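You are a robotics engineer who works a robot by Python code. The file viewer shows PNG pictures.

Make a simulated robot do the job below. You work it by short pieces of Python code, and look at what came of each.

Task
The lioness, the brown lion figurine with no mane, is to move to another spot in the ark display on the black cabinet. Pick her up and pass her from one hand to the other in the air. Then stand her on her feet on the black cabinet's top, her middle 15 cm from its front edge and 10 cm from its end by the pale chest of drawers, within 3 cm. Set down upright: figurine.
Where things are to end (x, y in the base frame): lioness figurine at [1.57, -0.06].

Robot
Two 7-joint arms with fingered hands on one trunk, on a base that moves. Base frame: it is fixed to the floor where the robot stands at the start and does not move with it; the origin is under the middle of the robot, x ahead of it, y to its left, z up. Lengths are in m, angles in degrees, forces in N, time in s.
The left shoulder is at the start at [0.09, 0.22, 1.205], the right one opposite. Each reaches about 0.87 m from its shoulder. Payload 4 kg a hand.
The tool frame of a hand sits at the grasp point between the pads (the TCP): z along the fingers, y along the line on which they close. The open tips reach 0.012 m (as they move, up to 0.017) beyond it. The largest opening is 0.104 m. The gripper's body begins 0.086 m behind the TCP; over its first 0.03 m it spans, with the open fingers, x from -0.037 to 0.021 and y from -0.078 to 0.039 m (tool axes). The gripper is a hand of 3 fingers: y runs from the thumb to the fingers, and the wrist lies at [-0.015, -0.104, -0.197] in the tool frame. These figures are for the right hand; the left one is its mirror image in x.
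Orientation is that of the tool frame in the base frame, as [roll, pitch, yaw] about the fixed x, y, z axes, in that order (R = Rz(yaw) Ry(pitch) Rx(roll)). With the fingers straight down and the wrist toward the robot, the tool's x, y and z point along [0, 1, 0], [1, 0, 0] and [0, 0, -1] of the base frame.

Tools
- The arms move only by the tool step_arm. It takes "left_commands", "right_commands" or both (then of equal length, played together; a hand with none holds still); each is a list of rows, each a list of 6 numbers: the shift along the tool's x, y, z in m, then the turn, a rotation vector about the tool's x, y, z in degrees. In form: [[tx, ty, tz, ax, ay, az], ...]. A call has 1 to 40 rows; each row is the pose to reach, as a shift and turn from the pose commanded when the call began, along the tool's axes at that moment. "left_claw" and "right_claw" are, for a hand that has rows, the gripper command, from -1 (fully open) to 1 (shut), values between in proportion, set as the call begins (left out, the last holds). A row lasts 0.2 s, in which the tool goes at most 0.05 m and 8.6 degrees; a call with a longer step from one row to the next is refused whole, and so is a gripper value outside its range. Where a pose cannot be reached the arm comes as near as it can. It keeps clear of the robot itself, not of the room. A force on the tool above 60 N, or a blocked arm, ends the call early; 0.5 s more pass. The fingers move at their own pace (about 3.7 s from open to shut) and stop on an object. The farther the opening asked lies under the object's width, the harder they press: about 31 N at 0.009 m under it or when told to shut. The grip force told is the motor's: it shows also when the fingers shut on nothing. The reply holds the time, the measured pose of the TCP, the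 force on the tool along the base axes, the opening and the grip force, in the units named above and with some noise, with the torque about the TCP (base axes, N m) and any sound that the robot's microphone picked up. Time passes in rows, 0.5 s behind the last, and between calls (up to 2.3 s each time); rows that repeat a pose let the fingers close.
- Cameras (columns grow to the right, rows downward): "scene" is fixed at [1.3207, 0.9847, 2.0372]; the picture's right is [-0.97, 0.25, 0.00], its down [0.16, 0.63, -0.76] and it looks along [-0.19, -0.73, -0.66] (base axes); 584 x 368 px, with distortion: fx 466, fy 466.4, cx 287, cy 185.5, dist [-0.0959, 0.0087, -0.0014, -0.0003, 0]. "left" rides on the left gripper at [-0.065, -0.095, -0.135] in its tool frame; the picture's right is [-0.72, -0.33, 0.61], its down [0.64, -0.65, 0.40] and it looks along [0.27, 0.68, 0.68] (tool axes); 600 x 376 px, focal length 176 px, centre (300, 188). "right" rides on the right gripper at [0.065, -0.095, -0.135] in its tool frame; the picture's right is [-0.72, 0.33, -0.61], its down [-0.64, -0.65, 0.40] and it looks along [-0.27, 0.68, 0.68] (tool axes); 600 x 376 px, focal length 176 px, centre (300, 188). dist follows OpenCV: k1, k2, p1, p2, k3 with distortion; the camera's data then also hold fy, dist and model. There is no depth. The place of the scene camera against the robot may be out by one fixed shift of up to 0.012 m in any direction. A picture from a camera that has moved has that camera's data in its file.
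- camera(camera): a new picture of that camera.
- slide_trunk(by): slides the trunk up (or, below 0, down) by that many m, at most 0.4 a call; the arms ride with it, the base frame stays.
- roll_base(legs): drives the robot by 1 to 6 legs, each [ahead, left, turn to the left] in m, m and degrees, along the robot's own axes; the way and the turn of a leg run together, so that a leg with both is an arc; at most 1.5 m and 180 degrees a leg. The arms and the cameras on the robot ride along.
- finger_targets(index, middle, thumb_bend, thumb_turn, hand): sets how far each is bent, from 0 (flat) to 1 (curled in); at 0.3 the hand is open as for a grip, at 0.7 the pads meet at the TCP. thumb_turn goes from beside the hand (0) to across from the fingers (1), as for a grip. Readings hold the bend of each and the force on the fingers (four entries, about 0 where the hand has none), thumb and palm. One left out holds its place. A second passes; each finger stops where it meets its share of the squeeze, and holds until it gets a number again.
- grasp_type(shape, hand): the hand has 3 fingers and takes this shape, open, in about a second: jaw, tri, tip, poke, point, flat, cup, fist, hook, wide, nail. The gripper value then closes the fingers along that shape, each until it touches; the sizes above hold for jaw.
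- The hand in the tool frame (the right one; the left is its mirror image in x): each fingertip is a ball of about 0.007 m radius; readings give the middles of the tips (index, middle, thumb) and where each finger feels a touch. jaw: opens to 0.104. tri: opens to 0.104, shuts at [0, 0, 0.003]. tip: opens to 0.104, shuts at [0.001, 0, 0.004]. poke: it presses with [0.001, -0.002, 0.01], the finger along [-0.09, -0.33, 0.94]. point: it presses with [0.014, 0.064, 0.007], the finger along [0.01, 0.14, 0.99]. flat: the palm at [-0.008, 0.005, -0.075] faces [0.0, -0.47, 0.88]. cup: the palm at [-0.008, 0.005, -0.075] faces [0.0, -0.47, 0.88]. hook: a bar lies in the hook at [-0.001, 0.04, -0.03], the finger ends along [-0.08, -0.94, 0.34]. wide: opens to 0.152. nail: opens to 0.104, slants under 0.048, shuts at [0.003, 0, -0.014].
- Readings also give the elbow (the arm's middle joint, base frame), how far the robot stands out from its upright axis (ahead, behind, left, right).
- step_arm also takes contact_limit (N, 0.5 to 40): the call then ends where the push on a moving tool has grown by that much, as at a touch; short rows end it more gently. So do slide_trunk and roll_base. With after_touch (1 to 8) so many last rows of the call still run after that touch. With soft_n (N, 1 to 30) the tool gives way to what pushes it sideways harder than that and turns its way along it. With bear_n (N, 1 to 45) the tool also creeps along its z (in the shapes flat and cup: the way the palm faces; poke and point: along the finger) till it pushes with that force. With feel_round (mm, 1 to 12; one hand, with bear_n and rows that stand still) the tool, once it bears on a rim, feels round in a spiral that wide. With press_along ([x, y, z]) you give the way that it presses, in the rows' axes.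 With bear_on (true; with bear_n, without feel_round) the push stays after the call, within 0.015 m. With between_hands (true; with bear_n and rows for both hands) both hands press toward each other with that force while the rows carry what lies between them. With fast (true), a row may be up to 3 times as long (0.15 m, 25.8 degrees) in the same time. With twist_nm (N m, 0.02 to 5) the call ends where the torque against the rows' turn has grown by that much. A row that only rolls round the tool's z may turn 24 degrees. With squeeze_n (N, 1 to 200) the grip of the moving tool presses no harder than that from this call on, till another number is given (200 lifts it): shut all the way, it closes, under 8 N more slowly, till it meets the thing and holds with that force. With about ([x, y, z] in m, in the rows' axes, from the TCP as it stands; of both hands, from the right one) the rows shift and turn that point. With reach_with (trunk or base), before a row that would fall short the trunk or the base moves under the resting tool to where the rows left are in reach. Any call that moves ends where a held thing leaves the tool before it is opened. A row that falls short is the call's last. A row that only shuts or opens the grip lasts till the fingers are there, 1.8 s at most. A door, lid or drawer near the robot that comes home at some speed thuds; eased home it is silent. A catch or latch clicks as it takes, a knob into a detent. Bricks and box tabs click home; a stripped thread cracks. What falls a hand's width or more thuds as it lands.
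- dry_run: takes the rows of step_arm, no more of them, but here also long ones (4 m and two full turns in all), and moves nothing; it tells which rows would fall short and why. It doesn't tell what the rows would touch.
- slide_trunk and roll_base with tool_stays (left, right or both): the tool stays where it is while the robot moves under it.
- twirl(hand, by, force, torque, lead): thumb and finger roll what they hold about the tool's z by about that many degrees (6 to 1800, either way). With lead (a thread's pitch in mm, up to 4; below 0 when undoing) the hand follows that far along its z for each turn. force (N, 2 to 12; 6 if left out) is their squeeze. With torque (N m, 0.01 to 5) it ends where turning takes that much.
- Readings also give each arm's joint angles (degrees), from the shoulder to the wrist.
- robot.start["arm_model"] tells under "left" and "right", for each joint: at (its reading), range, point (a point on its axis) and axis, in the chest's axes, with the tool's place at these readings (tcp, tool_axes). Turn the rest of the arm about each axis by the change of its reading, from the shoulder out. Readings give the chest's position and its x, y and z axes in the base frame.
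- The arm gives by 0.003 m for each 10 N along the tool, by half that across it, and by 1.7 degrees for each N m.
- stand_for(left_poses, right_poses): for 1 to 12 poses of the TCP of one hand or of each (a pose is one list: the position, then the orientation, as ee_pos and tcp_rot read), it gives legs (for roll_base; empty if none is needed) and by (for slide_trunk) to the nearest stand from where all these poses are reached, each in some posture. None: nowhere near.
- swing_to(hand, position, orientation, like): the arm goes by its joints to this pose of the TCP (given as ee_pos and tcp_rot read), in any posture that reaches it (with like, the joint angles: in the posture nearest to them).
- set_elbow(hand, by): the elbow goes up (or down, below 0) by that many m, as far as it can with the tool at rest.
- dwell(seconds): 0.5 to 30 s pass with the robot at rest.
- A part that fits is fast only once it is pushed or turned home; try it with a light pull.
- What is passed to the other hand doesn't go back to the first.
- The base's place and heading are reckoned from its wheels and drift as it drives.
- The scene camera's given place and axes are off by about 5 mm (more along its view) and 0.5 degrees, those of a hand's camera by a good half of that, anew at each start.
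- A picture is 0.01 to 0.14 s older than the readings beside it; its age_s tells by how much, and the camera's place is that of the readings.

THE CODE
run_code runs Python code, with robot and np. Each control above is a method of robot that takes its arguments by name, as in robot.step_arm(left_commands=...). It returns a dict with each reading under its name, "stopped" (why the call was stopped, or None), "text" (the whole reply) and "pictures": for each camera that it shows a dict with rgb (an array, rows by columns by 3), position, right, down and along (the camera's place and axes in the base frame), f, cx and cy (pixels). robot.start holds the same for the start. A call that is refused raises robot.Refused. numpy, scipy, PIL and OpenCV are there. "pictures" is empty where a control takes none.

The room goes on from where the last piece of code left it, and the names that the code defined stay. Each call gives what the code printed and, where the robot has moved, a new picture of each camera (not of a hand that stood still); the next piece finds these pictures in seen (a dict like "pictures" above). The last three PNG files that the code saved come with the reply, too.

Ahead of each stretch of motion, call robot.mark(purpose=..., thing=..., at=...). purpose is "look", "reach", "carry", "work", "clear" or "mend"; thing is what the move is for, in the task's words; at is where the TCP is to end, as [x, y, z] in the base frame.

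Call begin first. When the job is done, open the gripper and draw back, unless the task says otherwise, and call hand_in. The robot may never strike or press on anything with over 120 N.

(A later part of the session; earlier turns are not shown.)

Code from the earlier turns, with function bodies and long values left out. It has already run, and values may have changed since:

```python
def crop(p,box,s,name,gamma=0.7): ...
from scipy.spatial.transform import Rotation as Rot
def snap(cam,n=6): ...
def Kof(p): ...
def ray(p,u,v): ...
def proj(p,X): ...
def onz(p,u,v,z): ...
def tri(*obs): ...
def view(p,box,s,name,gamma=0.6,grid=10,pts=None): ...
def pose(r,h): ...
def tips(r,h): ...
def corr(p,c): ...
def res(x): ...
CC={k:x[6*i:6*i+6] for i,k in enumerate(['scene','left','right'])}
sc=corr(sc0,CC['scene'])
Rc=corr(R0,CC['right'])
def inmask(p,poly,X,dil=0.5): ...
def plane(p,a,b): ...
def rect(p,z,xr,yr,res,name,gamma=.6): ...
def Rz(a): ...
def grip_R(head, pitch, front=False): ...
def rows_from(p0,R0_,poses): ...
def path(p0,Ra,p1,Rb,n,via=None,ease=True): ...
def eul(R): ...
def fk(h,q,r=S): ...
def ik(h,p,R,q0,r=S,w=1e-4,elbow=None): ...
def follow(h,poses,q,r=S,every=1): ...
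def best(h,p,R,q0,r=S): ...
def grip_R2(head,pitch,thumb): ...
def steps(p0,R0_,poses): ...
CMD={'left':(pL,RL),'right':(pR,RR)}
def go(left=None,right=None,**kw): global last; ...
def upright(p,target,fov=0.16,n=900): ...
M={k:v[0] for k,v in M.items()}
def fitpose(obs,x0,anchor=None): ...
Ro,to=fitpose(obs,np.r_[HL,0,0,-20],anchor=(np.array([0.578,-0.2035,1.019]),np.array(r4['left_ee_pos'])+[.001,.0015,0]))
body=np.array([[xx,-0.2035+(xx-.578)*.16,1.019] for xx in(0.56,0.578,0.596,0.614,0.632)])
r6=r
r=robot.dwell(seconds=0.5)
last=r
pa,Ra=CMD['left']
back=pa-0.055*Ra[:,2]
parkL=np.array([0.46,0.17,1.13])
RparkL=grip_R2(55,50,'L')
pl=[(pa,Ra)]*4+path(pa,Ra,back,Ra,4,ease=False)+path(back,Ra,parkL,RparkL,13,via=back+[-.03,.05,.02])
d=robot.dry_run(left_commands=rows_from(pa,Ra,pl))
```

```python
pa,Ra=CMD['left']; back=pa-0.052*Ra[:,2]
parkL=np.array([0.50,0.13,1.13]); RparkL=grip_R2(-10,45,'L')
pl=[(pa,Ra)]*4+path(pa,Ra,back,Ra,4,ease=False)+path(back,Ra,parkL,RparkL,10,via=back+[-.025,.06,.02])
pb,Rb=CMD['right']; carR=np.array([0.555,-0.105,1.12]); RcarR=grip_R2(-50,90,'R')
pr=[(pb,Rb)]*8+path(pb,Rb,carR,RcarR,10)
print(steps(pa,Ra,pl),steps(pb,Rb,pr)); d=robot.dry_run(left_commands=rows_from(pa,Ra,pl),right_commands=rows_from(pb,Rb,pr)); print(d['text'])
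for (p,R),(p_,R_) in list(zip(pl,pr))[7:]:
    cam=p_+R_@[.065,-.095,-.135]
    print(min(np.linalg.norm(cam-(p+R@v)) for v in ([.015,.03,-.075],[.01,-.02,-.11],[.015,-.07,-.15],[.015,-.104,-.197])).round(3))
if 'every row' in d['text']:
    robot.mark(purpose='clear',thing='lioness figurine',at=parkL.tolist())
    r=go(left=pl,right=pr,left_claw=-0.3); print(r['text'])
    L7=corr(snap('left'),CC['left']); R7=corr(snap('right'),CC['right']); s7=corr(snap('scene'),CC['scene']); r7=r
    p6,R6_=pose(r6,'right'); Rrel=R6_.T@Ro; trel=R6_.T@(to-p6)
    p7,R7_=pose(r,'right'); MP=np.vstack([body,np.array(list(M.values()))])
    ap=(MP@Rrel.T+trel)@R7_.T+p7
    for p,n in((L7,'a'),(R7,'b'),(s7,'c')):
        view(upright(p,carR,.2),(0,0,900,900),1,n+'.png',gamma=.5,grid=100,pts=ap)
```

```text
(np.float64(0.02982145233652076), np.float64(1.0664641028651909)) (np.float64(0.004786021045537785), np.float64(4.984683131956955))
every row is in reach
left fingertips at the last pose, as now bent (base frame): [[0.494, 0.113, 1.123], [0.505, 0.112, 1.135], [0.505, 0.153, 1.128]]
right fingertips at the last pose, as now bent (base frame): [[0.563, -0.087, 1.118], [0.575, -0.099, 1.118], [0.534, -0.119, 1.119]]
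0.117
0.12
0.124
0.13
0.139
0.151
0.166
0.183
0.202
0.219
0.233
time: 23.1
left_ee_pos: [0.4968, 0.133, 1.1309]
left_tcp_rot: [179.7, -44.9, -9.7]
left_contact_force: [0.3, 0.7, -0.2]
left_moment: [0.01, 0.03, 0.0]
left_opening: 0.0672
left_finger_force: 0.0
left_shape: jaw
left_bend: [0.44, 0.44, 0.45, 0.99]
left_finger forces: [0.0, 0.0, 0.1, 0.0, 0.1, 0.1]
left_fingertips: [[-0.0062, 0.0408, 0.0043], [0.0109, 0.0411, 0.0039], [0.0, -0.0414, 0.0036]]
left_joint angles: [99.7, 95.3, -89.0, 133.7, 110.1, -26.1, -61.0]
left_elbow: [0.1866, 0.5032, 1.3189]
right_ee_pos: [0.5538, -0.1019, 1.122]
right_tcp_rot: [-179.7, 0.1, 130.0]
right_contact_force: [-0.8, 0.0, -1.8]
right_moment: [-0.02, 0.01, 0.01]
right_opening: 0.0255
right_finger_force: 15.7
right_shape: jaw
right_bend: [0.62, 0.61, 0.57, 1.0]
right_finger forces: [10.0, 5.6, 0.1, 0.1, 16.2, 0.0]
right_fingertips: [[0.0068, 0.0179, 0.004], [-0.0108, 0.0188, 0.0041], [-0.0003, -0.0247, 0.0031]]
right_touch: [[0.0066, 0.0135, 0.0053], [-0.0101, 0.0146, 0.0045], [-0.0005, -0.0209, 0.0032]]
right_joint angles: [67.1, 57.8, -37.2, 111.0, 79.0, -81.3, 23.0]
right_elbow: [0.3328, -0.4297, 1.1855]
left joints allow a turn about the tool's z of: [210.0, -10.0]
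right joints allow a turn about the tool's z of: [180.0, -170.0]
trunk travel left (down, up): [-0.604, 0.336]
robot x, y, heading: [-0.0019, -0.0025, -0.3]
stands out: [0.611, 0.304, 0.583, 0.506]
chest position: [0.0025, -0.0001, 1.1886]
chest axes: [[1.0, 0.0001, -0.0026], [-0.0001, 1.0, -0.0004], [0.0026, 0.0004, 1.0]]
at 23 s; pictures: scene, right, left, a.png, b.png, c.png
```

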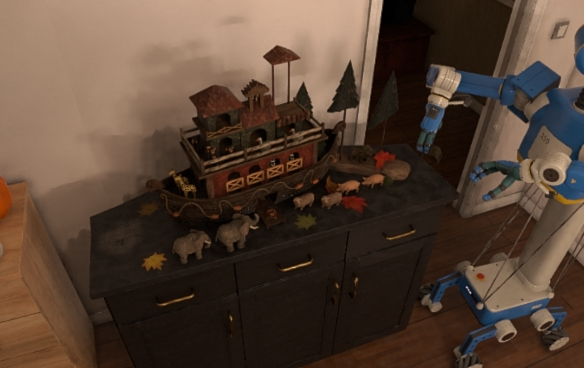

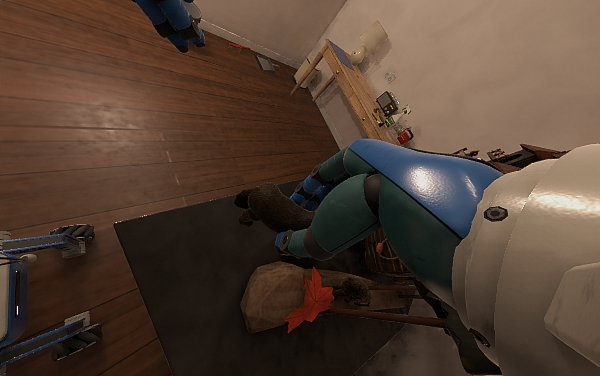

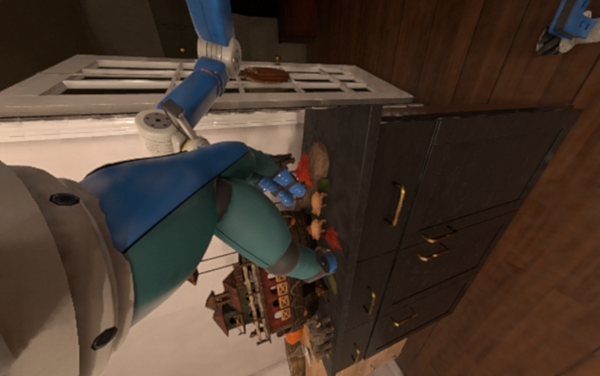

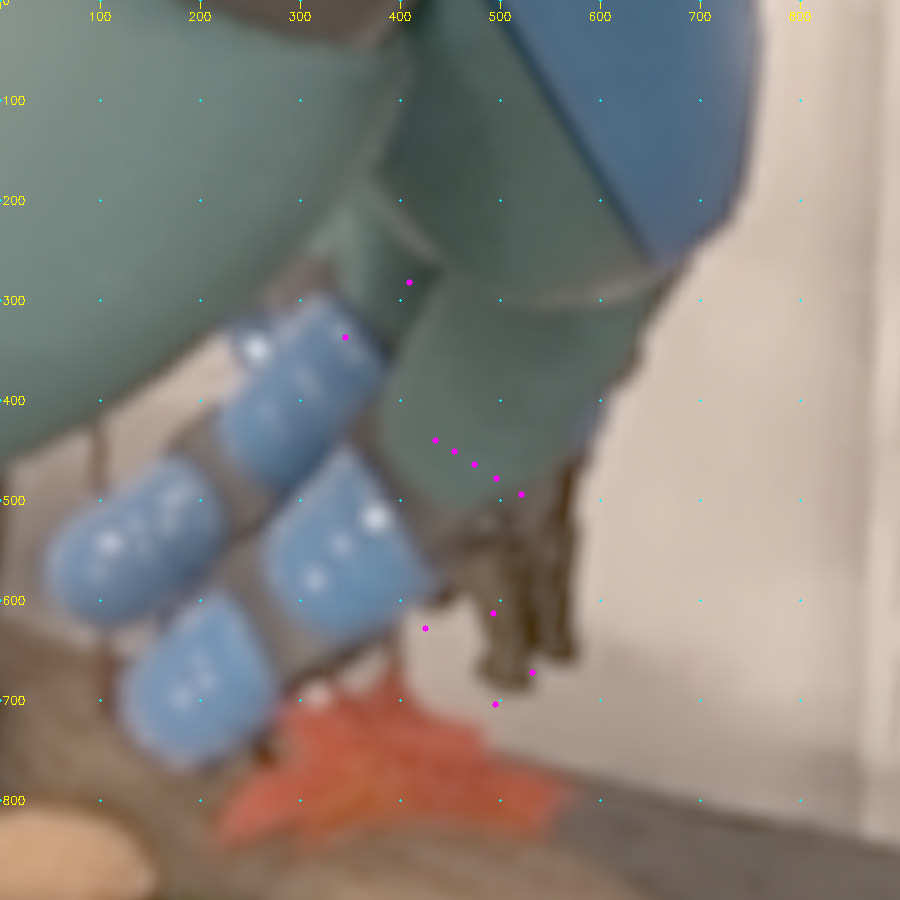

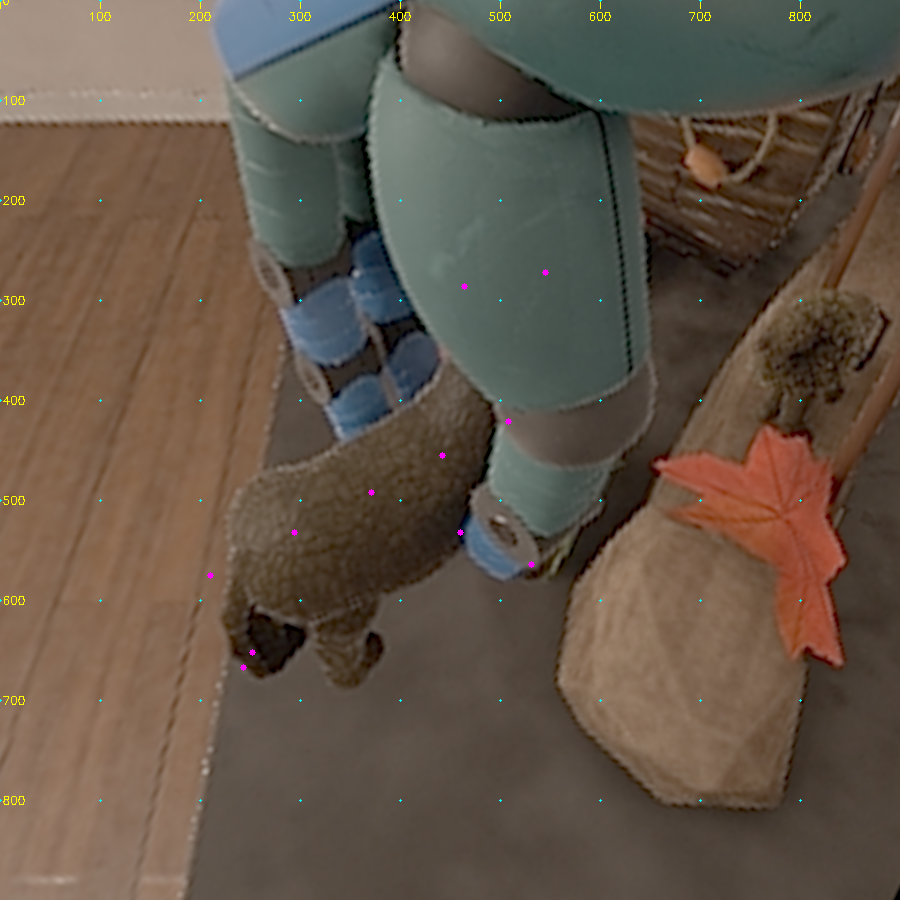

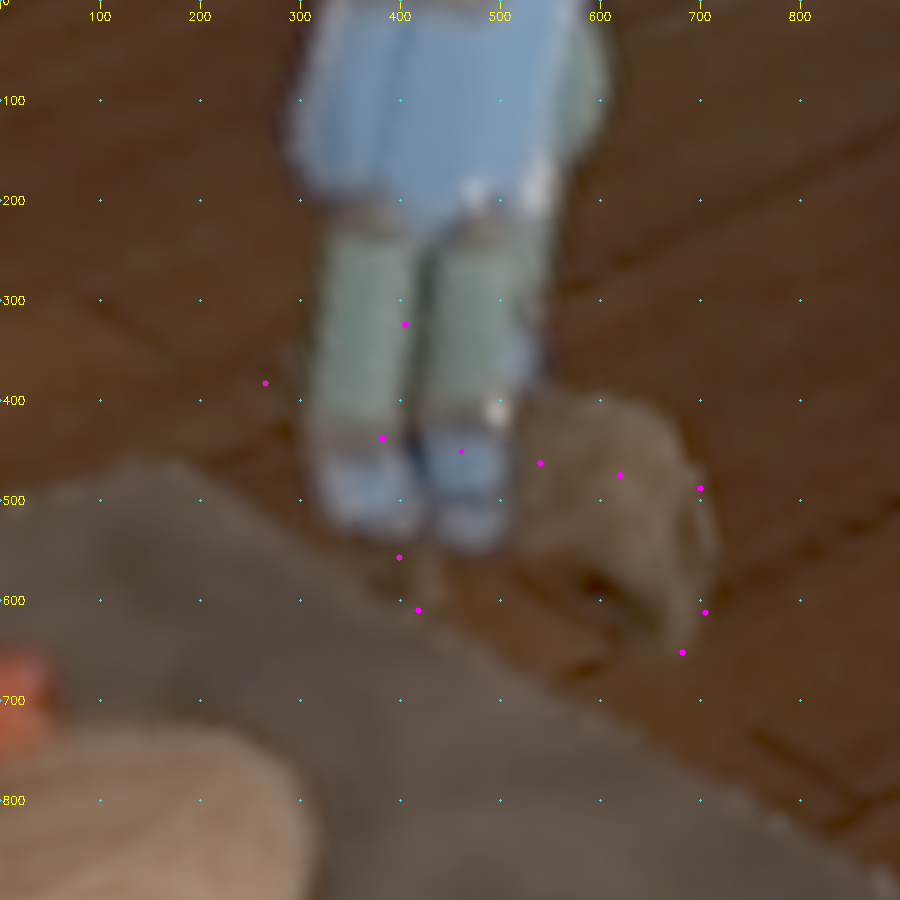

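```python
print('desk legs',onz(R7,291,95,0),onz(R7,313,101,0),'wall',onz(R7,335,140,0),'chest foot',onz(L7,405,342,0),'cab foot',onz(L7,430,325,0),onz(L7,582,109,0))
o,rr=ray(sc,583,24); print('head top?',o+rr*(0.0-o[1])/rr[1]); o,rr=ray(sc,573,45); print(o+rr*(0.0-o[1])/rr[1])
view(L7,(190,230,440,376),6,'a.png'); view(R7,(200,0,440,170),6,'b.png')
def leg_for(a,b):
    th=np.radians(b[2]-a[2]); D=Rz(-a[2]-np.degrees(th)/2)[:2,:2]@(np.array(b[:2])-a[:2])
    return [*(D/np.sinc(th/2/np.pi)).round(3).tolist(),round(b[2]-a[2],1)]
def sim(a,legs,n=8):
    a=np.array(a,float);out=[]
    for l in legs:
        for t in np.linspace(0,1,n+1)[1:]:
            th=np.radians(l[2]*t); D=Rz(a[2]+l[2]*t/2)[:2,:2]@(np.array(l[:2])*t)*np.sinc(th/2/np.pi)
            out.append(np.r_[a[:2]+D,a[2]+l[2]*t])
        a=out[-1]
    return out
A=np.array([-0.002,-0.0025,-0.3]);B1=np.array([0.08,0.46,-0.3]);B2=np.array([1.50,0.60,-75])
legs=[leg_for(A,B1),leg_for(B1,B2)];print(legs)
for s_ in sim(A,legs):
    W=lambda v:(s_[:2]+Rz(s_[2])[:2,:2]@v).round(2)
    print(s_.round(2),'wheelFR',W([.31,-.26]),'wheelFL',W([.31,.26]),'Relbow',W([.333,-.43]),'lion',W([.58,-.13]),'Lelbow',W([.19,.52]))
```

```text
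desk legs [2.19838455 1.69192493 0.        ] [2.69264557 1.73938578 0.        ] wall [2.82180784 1.01366504 0.        ] chest foot [2.47497533 0.00864717 0.        ] cab foot [1.99521709 0.04656139 0.        ] [ 0.45933887 -0.06221928  0.        ]
head top? [0.20542848 0.         1.56588043]
[0.21211671 0.         1.50287958]
[[0.08, 0.463, np.float64(0.0)], [1.116, 1.051, np.float64(-74.7)]]
[ 0.01  0.06 -0.3 ] wheelFR [ 0.32 -0.21] wheelFL [0.32 0.31] Relbow [ 0.34 -0.38] lion [ 0.59 -0.08] Lelbow [0.2  0.57]
[ 0.02  0.11 -0.3 ] wheelFR [ 0.33 -0.15] wheelFL [0.33 0.37] Relbow [ 0.35 -0.32] lion [ 0.6  -0.02] Lelbow [0.21 0.63]
[ 0.03  0.17 -0.3 ] wheelFR [ 0.34 -0.09] wheelFL [0.34 0.43] Relbow [ 0.36 -0.26] lion [0.61 0.04] Lelbow [0.22 0.69]
[ 0.04  0.23 -0.3 ] wheelFR [ 0.35 -0.03] wheelFL [0.35 0.49] Relbow [ 0.37 -0.2 ] lion [0.62 0.1 ] Lelbow [0.23 0.75]
[ 0.05  0.29 -0.3 ] wheelFR [0.36 0.02] wheelFL [0.36 0.54] Relbow [ 0.38 -0.15] lion [0.63 0.15] Lelbow [0.24 0.81]
[ 0.06  0.34 -0.3 ] wheelFR [0.37 0.08] wheelFL [0.37 0.6 ] Relbow [ 0.39 -0.09] lion [0.64 0.21] Lelbow [0.25 0.86]
[ 0.07  0.4  -0.3 ] wheelFR [0.38 0.14] wheelFL [0.38 0.66] Relbow [ 0.4  -0.03] lion [0.65 0.27] Lelbow [0.26 0.92]
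[ 0.08  0.46 -0.3 ] wheelFR [0.39 0.2 ] wheelFL [0.39 0.72] Relbow [0.41 0.03] lion [0.66 0.33] Lelbow [0.27 0.98]
[ 0.23  0.58 -9.64] wheelFR [0.49 0.27] wheelFL [0.58 0.78] Relbow [0.49 0.1 ] lion [0.78 0.35] Lelbow [0.5  1.06]
[  0.4    0.67 -18.98] wheelFR [0.61 0.32] wheelFL [0.78 0.82] Relbow [0.57 0.16] lion [0.9  0.36] Lelbow [0.75 1.1 ]
[  0.58   0.74 -28.31] wheelFR [0.73 0.36] wheelFL [0.97 0.82] Relbow [0.67 0.2 ] lion [1.03 0.35] Lelbow [0.99 1.1 ]
[  0.77   0.77 -37.65] wheelFR [0.85 0.37] wheelFL [1.17 0.79] Relbow [0.77 0.23] lion [1.15 0.31] Lelbow [1.23 1.07]
[  0.96   0.77 -46.99] wheelFR [0.98 0.37] wheelFL [1.36 0.72] Relbow [0.87 0.24] lion [1.26 0.26] Lelbow [1.47 0.99]
[  1.15   0.75 -56.32] wheelFR [1.1  0.34] wheelFL [1.54 0.63] Relbow [0.97 0.23] lion [1.36 0.19] Lelbow [1.69 0.88]
[  1.33   0.69 -65.66] wheelFR [1.22 0.3 ] wheelFL [1.69 0.51] Relbow [1.08 0.21] lion [1.45 0.11] Lelbow [1.88 0.73]
[  1.5   0.6 -75. ] wheelFR [1.33 0.23] wheelFL [1.83 0.37] Relbow [1.17 0.17] lion [1.52 0.01] Lelbow [2.05 0.55]
at 23 s; pictures: a.png, b.png
```

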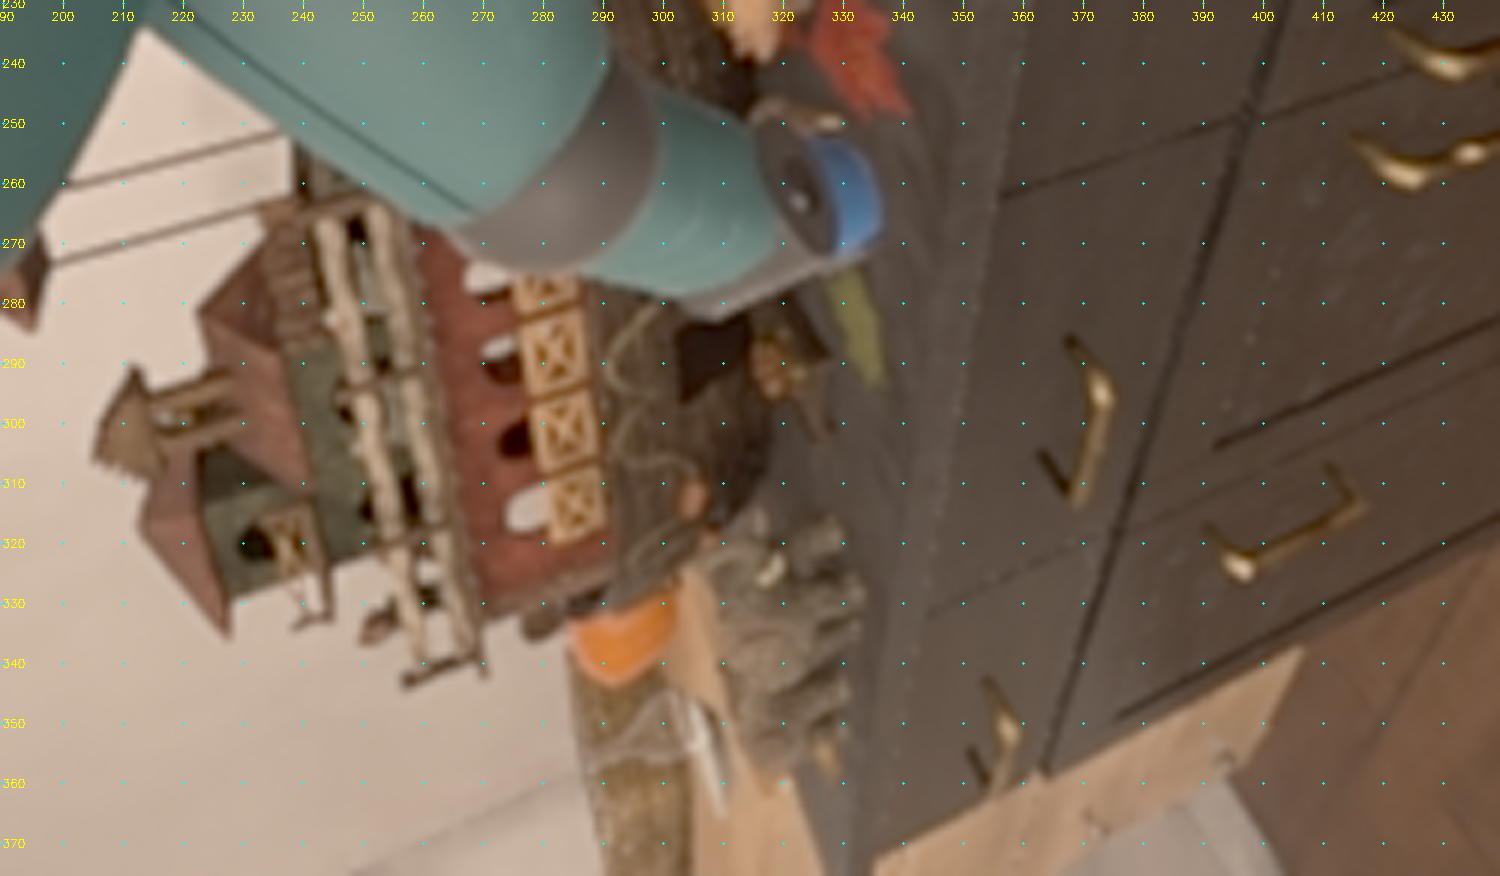

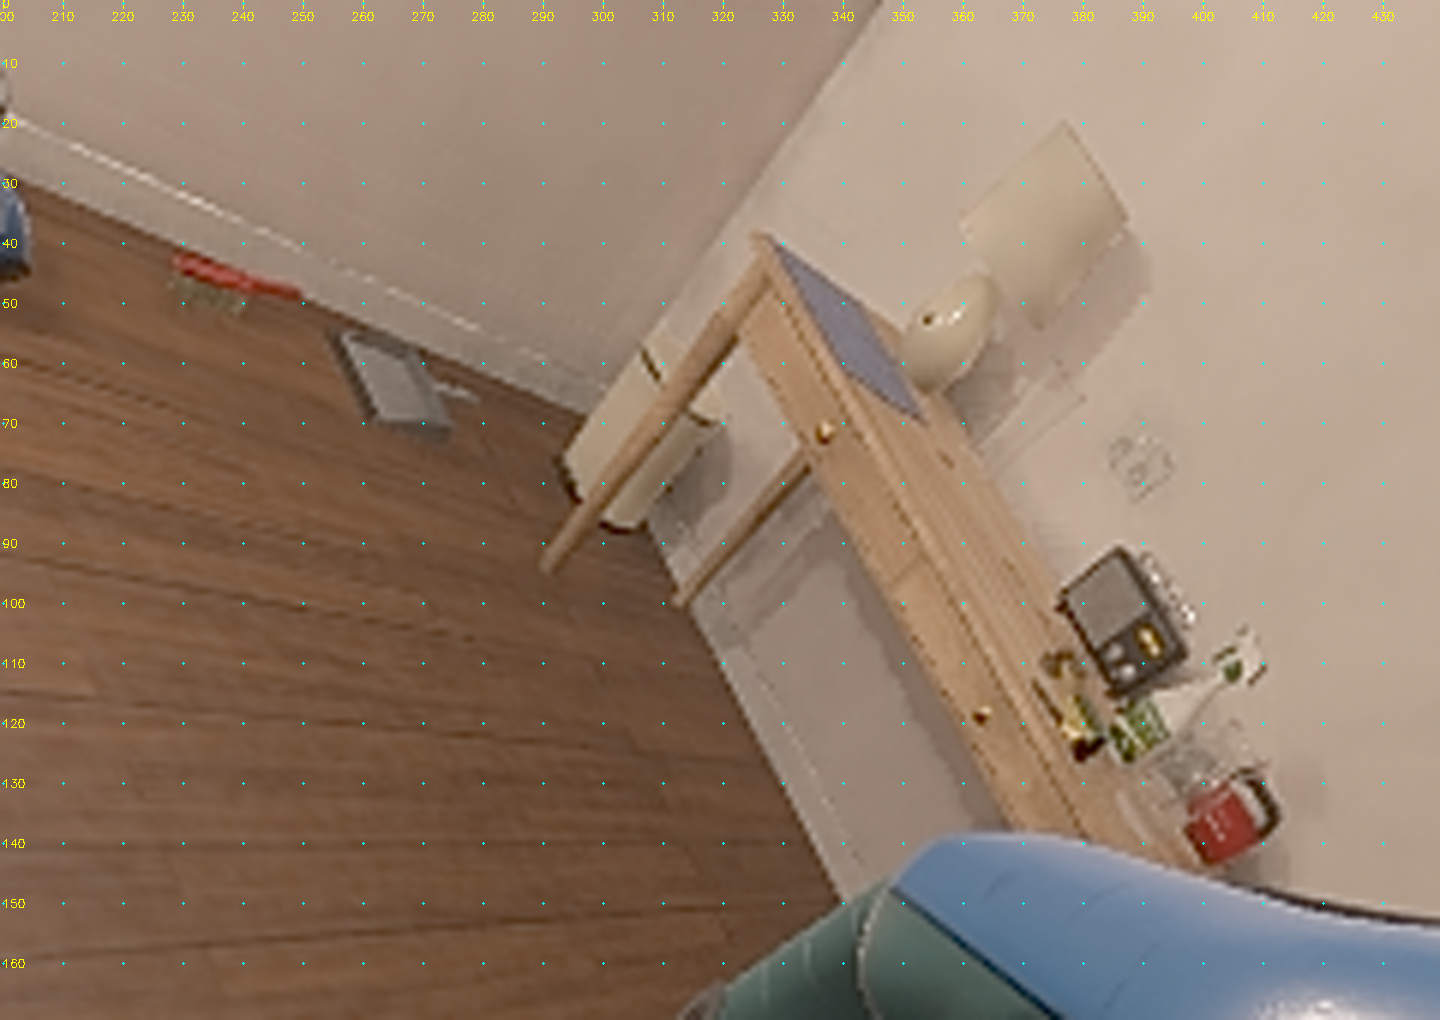

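```python
B1=np.array([0.035,0.40,-0.3]);B2=np.array([1.60,0.61,-82])
l2=leg_for(B1,B2); legs=[list(map(float,leg_for(A,B1)))]+[[float(v)/2 for v in l2]]*2; print(legs)
for s_ in sim(A,legs,4):
    W=lambda v:(s_[:2]+Rz(s_[2])[:2,:2]@v).round(2)
    print(s_.round(2),'wheelFR',W([.31,-.26]),'Relbow',W([.333,-.43]),'lion',W([.58,-.13]),'Lelbow',W([.19,.58]))
at=np.r_[B2[:2]+Rz(B2[2])[:2,:2]@carR[:2],carR[2]]
robot.mark(purpose='carry',thing='lioness figurine',at=at.tolist())
r=robot.roll_base(legs=legs); last=r; print(r['text'])
```

```text
[[0.035, 0.403, 0.0], [0.567, 0.6475, -40.85], [0.567, 0.6475, -40.85]]
[ 0.01  0.1  -0.3 ] wheelFR [ 0.32 -0.16] Relbow [ 0.34 -0.33] lion [ 0.59 -0.03] Lelbow [0.2  0.68]
[ 0.02  0.2  -0.3 ] wheelFR [ 0.33 -0.06] Relbow [ 0.35 -0.23] lion [0.6  0.07] Lelbow [0.21 0.78]
[ 0.03  0.3  -0.3 ] wheelFR [0.33 0.04] Relbow [ 0.36 -0.13] lion [0.61 0.17] Lelbow [0.22 0.88]
[ 0.04  0.4  -0.3 ] wheelFR [0.34 0.14] Relbow [ 0.37 -0.03] lion [0.61 0.27] Lelbow [0.23 0.98]
[  0.19   0.55 -10.51] wheelFR [0.45 0.24] Relbow [0.44 0.06] lion [0.74 0.31] Lelbow [0.48 1.08]
[  0.37   0.67 -20.72] wheelFR [0.57 0.31] Relbow [0.53 0.15] lion [0.87 0.34] Lelbow [0.75 1.14]
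[  0.57   0.75 -30.94] wheelFR [0.7  0.37] Relbow [0.63 0.21] lion [1.   0.34] Lelbow [1.03 1.15]
[  0.78   0.8  -41.15] wheelFR [0.84 0.4 ] Relbow [0.75 0.25] lion [1.13 0.32] Lelbow [1.3  1.11]
[  0.99   0.81 -51.36] wheelFR [0.98 0.4 ] Relbow [0.87 0.28] lion [1.25 0.27] Lelbow [1.56 1.02]
[  1.21   0.78 -61.58] wheelFR [1.13 0.38] Relbow [0.99 0.28] lion [1.37 0.21] Lelbow [1.81 0.89]
[  1.41   0.71 -71.79] wheelFR [1.26 0.34] Relbow [1.11 0.26] lion [1.47 0.12] Lelbow [2.02 0.71]
[  1.6    0.61 -82.  ] wheelFR [1.39 0.27] Relbow [1.22 0.22] lion [1.55 0.02] Lelbow [2.2 0.5]
time: 34.4
left_ee_pos: [1.8099, 0.1472, 1.1316]
left_tcp_rot: [179.5, -44.8, -91.2]
left_contact_force: [0.1, 0.9, 0.0]
left_moment: [0.0, -0.01, 0.01]
left_opening: 0.0672
left_finger_force: 0.0
left_shape: jaw
left_bend: [0.44, 0.44, 0.45, 0.99]
left_finger forces: [0.0, 0.0, 0.0, 0.1, 0.0, 0.0]
left_fingertips: [[-0.0062, 0.0408, 0.0043], [0.0109, 0.0411, 0.0039], [0.0, -0.0414, 0.0036]]
left_joint angles: [99.7, 95.3, -89.0, 133.7, 110.2, -26.1, -61.0]
left_elbow: [2.1306, 0.5141, 1.3184]
right_ee_pos: [1.5842, 0.057, 1.1219]
right_tcp_rot: [-179.7, 0.0, 48.4]
right_contact_force: [-0.1, 0.2, -2.0]
right_moment: [-0.02, 0.02, -0.02]
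right_opening: 0.0252
right_finger_force: 16.5
right_shape: jaw
right_bend: [0.62, 0.61, 0.57, 1.0]
right_finger forces: [9.6, 6.8, 0.0, 0.1, 16.4, 0.0]
right_fingertips: [[0.0056, 0.0175, 0.0042], [-0.0097, 0.0189, 0.0042], [-0.0003, -0.0247, 0.0031]]
right_touch: [[0.0048, 0.0138, 0.0049], [-0.009, 0.0135, 0.0033], [-0.0001, -0.0193, 0.003]]
right_joint angles: [66.9, 57.9, -37.1, 111.0, 79.0, -81.2, 23.0]
right_elbow: [1.2267, 0.2222, 1.1833]
trunk travel left (down, up): [-0.604, 0.336]
robot x, y, heading: [1.601, 0.619, -81.2]
stands out: [0.609, 0.331, 0.583, 0.507]
chest position: [1.6042, 0.6172, 1.1875]
chest axes: [[0.1474, -0.9891, -0.0027], [0.9891, 0.1474, -0.0006], [0.001, -0.0026, 1.0]]
at 34 s; pictures: scene, right, left
```

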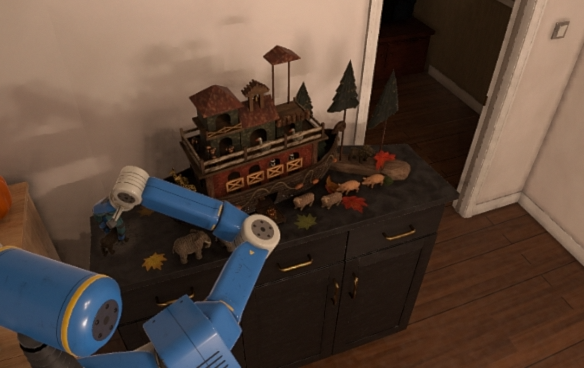

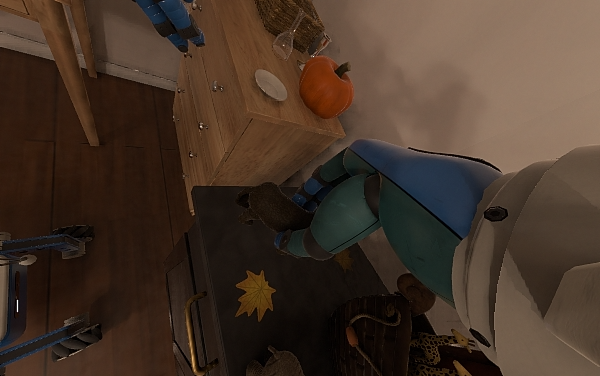

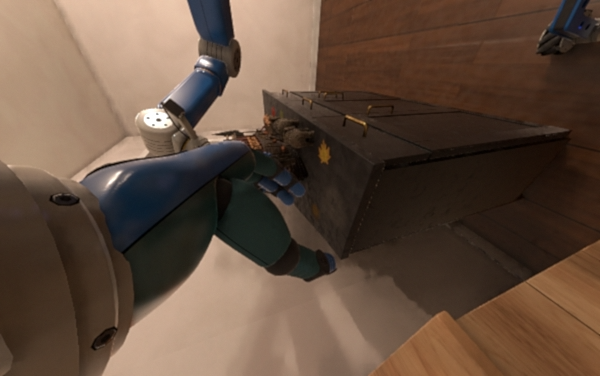

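```python
r8=r; CMD={h:pose(r,h) for h in('left','right')}
L8=corr(snap('left'),CC['left']); R8=corr(snap('right'),CC['right']); s8=corr(snap('scene'),CC['scene'])
rect(R8,.95,(1.3,1.8),(-.3,.2),.0005,'a.png',.5);rect(L8,.95,(1.3,1.8),(-.3,.2),.0005,'b.png',.5);rect(sc,.95,(1.3,1.8),(-.3,.2),.0005,'c.png',.5)
```

```text
at 34 s; pictures: a.png, b.png, c.png
```

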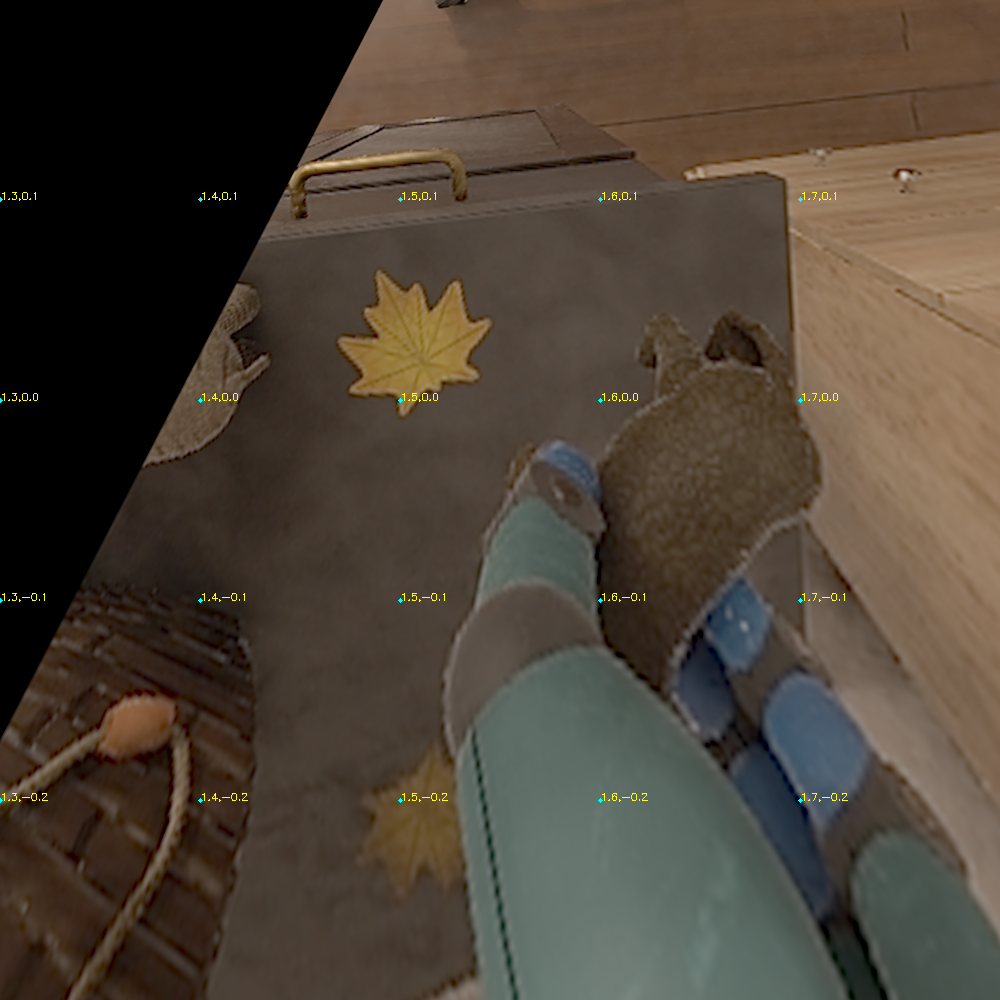

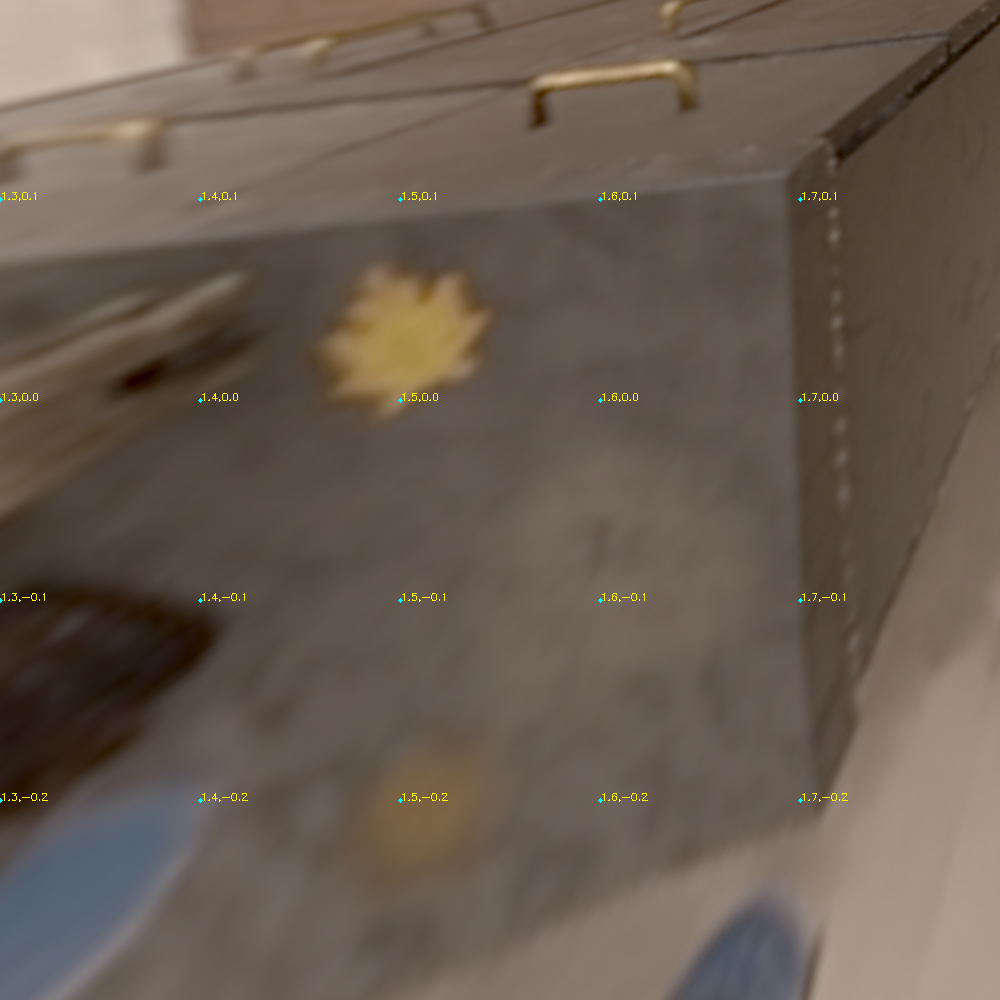

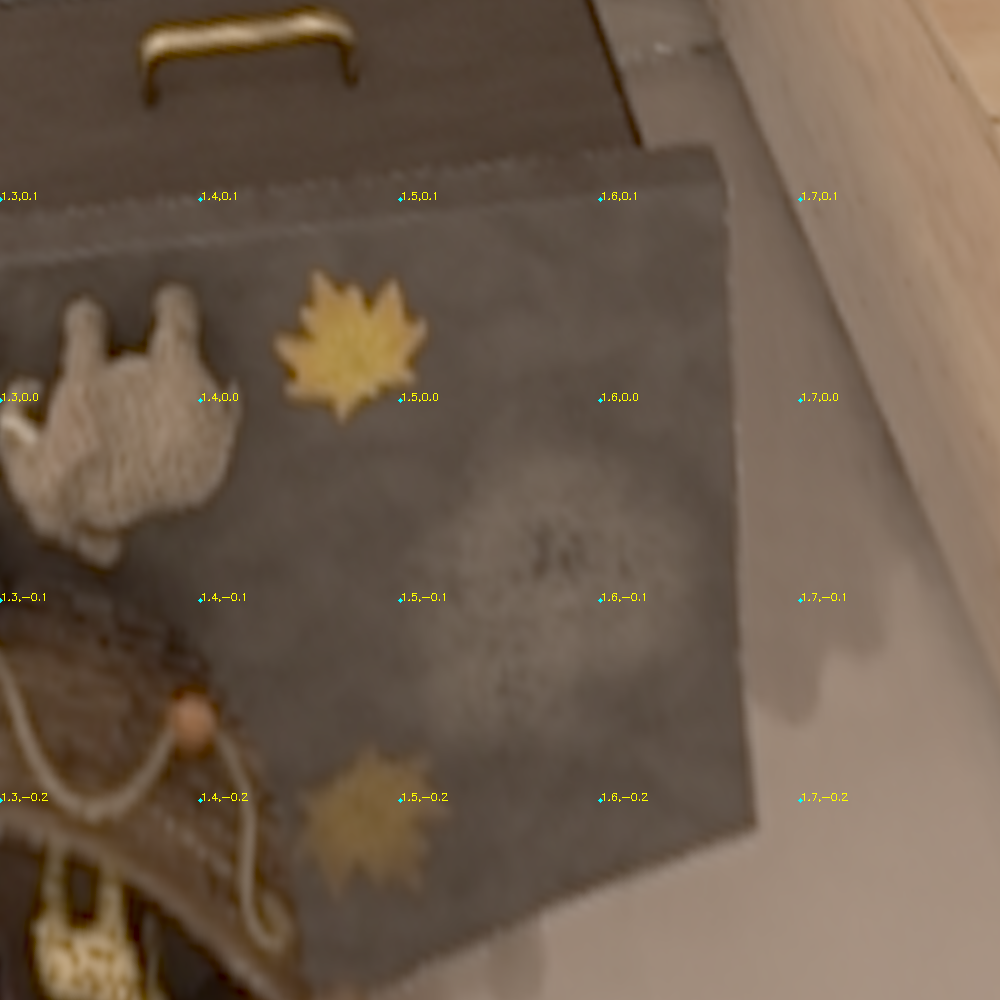

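```python
p8,R8_=pose(r8,'right'); ap=(MP@Rrel.T+trel)@R8_.T+p8
uL8,uR8,us8=[upright(p,p8,.2) for p in(L8,R8,s8)]
for p,n in((uL8,'a'),(uR8,'b'),(us8,'c')):
    view(p,(0,0,900,900),1,n+'.png',gamma=.5,grid=100,pts=np.vstack([ap,tips(r8,'right')]))
```

```text
at 34 s; pictures: a.png, b.png, c.png
```

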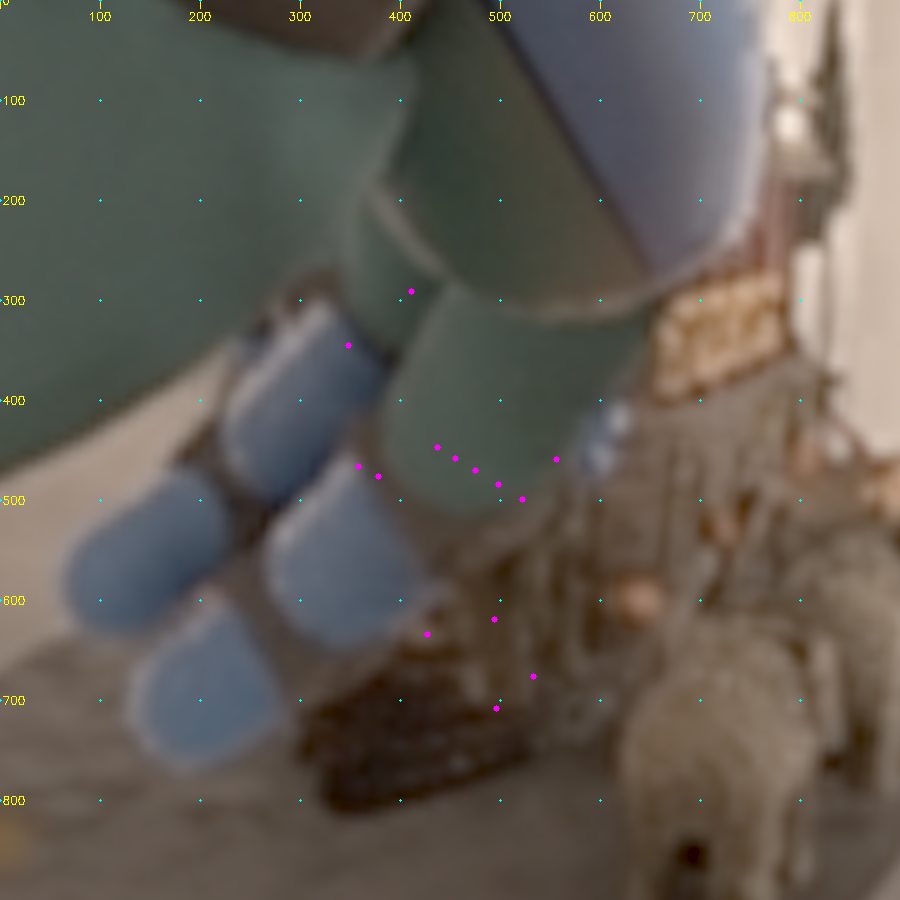

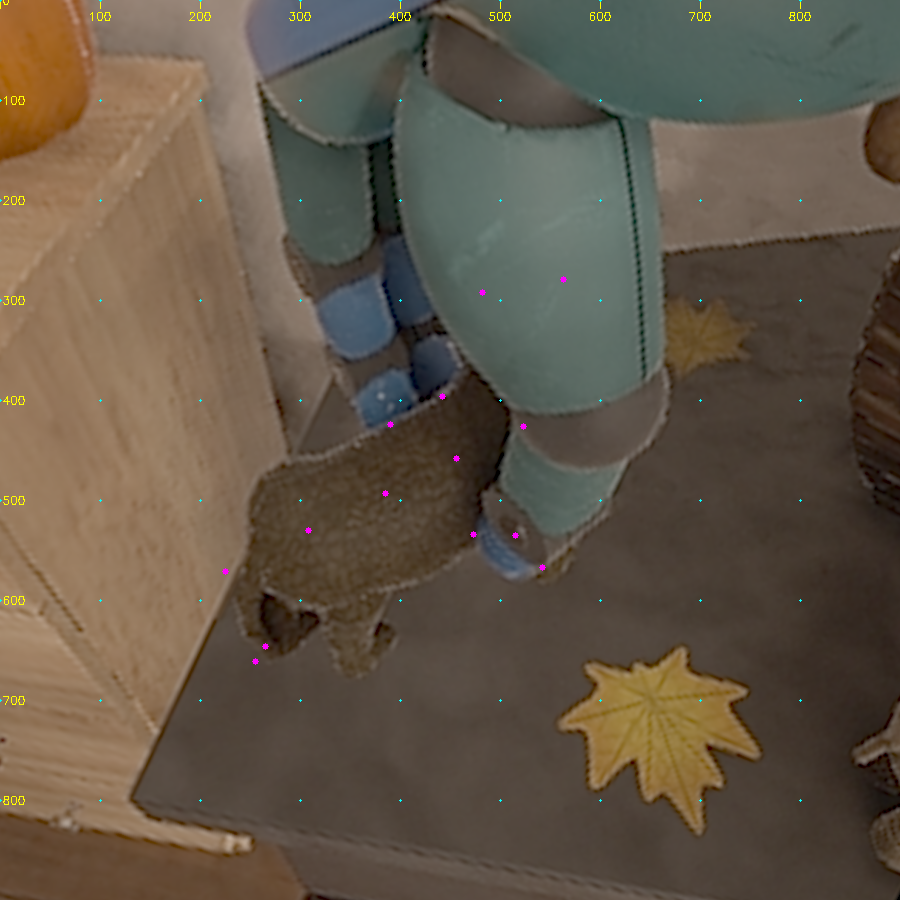

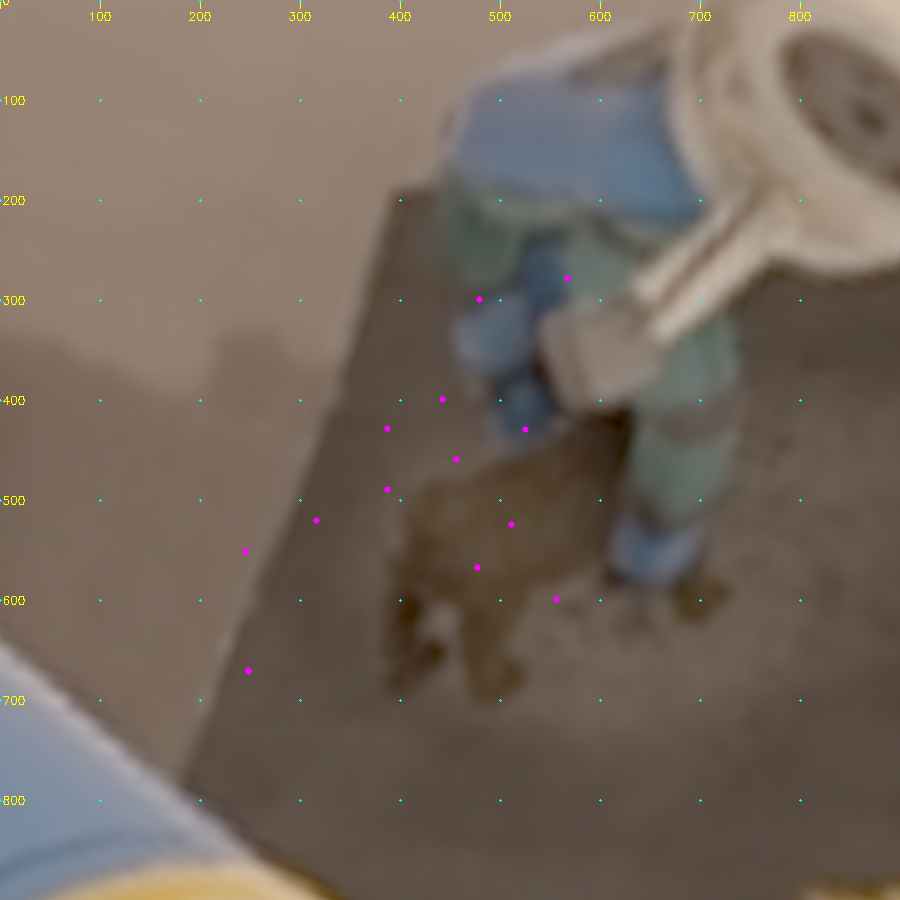

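```python
drift=np.array([0.0315,0.002,0])
def shifted(p,d): q=dict(p); q['position']=np.array(p['position'])+d; return q
M['HRb']=onz(Rc,211,165.7,0.977); print(M['HRb'], onz(Rc,202,166.7,0.977), M['HLb'])
us8d=shifted(us8,drift); print(proj(us8d,tips(r8,'right')))
Rp=R8_@Rrel; tp=R8_@trel+p8; print('pred',Rp@np.array([0.578,-0.2035,1.018])+tp,eul(Rp))
obs=[(M['HLb'],uR8,275,652,8),(M['HRb'],uR8,355,675,10),(M['tail'],uR8,258,638,15),(M['FRb'],uR8,545,578,12),
(M['HLb'],us8d,403,688,10),(M['HRb'],us8d,485,700,10),(M['FRb'],us8d,692,617,10)]
ga=np.array([0.6135,-0.198,1.017])
Rf,tf=fitpose(obs,np.r_[Rp@np.array([0.578,-0.2035,1.018])+tp,eul(Rp)],anchor=(ga,Rp@ga+tp))
print('up',Rf[:,2],'in tool',R8_.T@Rf[:,2])
print({k:(Rf@M[k]+tf).round(4) for k in('FLb','FRb','HLb','HRb')})
# same at the stand before the drive
uL7,uR7,us7=[upright(p,carR,.2) for p in(L7,R7,s7)]
Rp7=R7_@Rrel; tp7=R7_@trel+p7
obs=[(M['HLb'],uR7,260,672,8),(M['HRb'],uR7,345,686,10),(M['tail'],uR7,243,657,15),(M['FRb'],uR7,540,578,12),
(M['HLb'],us7,685,648,10),(M['FLb'],us7,425,605,12),(M['HLb'],uL7,520,688,15),(M['tail'],uL7,562,660,15)]
Rf7,tf7=fitpose(obs,np.r_[Rp7@np.array([0.578,-0.2035,1.018])+tp7,eul(Rp7)],anchor=(ga,Rp7@ga+tp7))
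print('in tool',R7_.T@Rf7[:,2]);print({k:(Rf7@M[k]+tf7).round(4) for k in('FLb','FRb','HLb','HRb')})
print('bow',tri((shifted(sc,drift),153,184.5),(R8,413,290)))
```

```text
[ 0.57670799 -0.21431924  0.977     ] [ 0.56090556 -0.2040969   0.977     ] [ 0.5615 -0.2015  0.9769]
[[524.97758926 448.67018174]
 [578.86030604 420.04925274]
 [652.05069144 546.06386856]]
pred [1.60687362 0.0845749  1.11893152] [  -0.35031989   -0.08174559 -140.78458442]
[   1.6052    0.0832    1.1209   -4.0053    1.2419 -139.6649] [-0.5 -0.2 -0.6 -0.5  0.3  1.6  0.4 -0.9 -0.7  0.3 -0.3  0.6  0.9  0.2 -0.6 -0.9  0.4]
up [ 0.02872919 -0.06723886  0.9973232 ] in tool [-0.03120703  0.06090242 -0.99765576]
{'FLb': array([1.5785, 0.0485, 1.0782]), 'FRb': array([1.5583, 0.0532, 1.0791]), 'HLb': array([1.6179, 0.0951, 1.0801]), 'HRb': array([1.5981, 0.095 , 1.0808])}
[  0.5304  -0.0759   1.1192  -7.4218  -0.0816 -59.0364] [-0.  -0.5 -0.7 -0.2  0.4  1.4  0.2 -0.3  0.3 -1.  -0.  -0.3 -0.   0.9 -0.7  0.3  0.2 -0.2 -0.2]
in tool [-0.0206237   0.12259774 -0.99224214]
{'FLb': array([ 0.5585, -0.11  ,  1.0771]), 'FRb': array([ 0.5507, -0.1292,  1.0793]), 'HLb': array([ 0.519 , -0.0635,  1.0782]), 'HRb': array([ 0.516 , -0.0831,  1.08  ])}
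bow (array([ 1.4708, -0.1054,  1.1326]), [[0.1, 0.1], [0.2, -0.3]])
at 34 s; pictures: none, as the robot has not moved
```

```python
print('bow',tri((shifted(sc,drift),153,184.5),(R8,413,290),(shifted(L7,drift),279.5,333)))
upT=np.array([-0.027,0.072,-0.997]);upT/=np.linalg.norm(upT)
Rpl=grip_R2(-160,90,'R'); u=Rpl@upT; ax_=np.cross(u,[0,0,1]); Rpl=Rot.from_rotvec(ax_/np.linalg.norm(ax_)*np.arcsin(np.linalg.norm(ax_))).as_matrix()@Rpl
inT=lambda X:R8_.T@(Rf@np.array(X)+tf-p8)
midT=inT([0.603,-0.199,1.015]); feetT=np.array([inT(M[k]) for k in('FLb','FRb','HLb','HRb')])
print(midT,(feetT@Rpl.T).round(4))
goal=np.array([1.601,-0.055])
ppl=np.r_[goal-(Rpl@midT)[:2],0.95-(feetT@Rpl.T)[:,2].mean()]; print(ppl,eul(Rpl))
pa,Ra=CMD['right']; hov=ppl+[0,0,0.018]
pr=path(pa,Ra,hov,Rpl,12,via=[ppl[0],ppl[1]+.005,1.10])
print(steps(pa,Ra,pr)); print(robot.dry_run(right_commands=rows_from(pa,Ra,pr+[(ppl-[0,0,.008],Rpl),(ppl+[0,0,.1],Rpl)]))['text'])
q=follow('right',pr+[(ppl,Rpl)],r8['right_joint angles'],r8,every=3)
print('cam',ppl+Rpl@[.065,-.095,-.135])
```

```text
bow (array([ 1.4716, -0.0984,  1.1379]), [[-0.4, 0.3], [2.5, 0.8], [0.3, -0.1]])
[ 0.00825649 -0.00086522  0.00483986] [[-0.009  -0.0083 -0.0431]
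 [-0.0246  0.0055 -0.0434]
 [ 0.0478  0.014  -0.043 ]
 [ 0.0303  0.0234 -0.0431]]
[ 1.59354108 -0.05825378  0.99315841] [175.86946138   1.54723443  19.94420122]
(np.float64(0.01735930681423709), np.float64(2.980555017308537))
every row is in reach
right fingertips at the last pose, as now bent (base frame): [[1.604, -0.074, 1.091], [1.59, -0.08, 1.091], [1.584, -0.035, 1.089]]
1 [ 67.  57. -38. 109.  78. -81.  23.] 0.0 elbow [1.23 0.23 1.18] wrist [1.5  0.11 1.32]
4 [ 68.  54. -41. 102.  71. -79.  25.] 0.0 elbow [1.25 0.22 1.18] wrist [1.51 0.08 1.3 ]
7 [ 67.  51. -45.  97.  62. -76.  32.] 0.0 elbow [1.26 0.21 1.16] wrist [1.52 0.05 1.26]
10 [ 65.  48. -48.  96.  53. -74.  40.] 0.0 elbow [1.27 0.21 1.14] wrist [1.54 0.05 1.22]
13 [ 62.  47. -50.  96.  47. -73.  45.] 0.0 elbow [1.27 0.21 1.13] wrist [1.54 0.05 1.18]
cam [1.62222672 0.06329825 1.11916333]
at 34 s; pictures: scene
```

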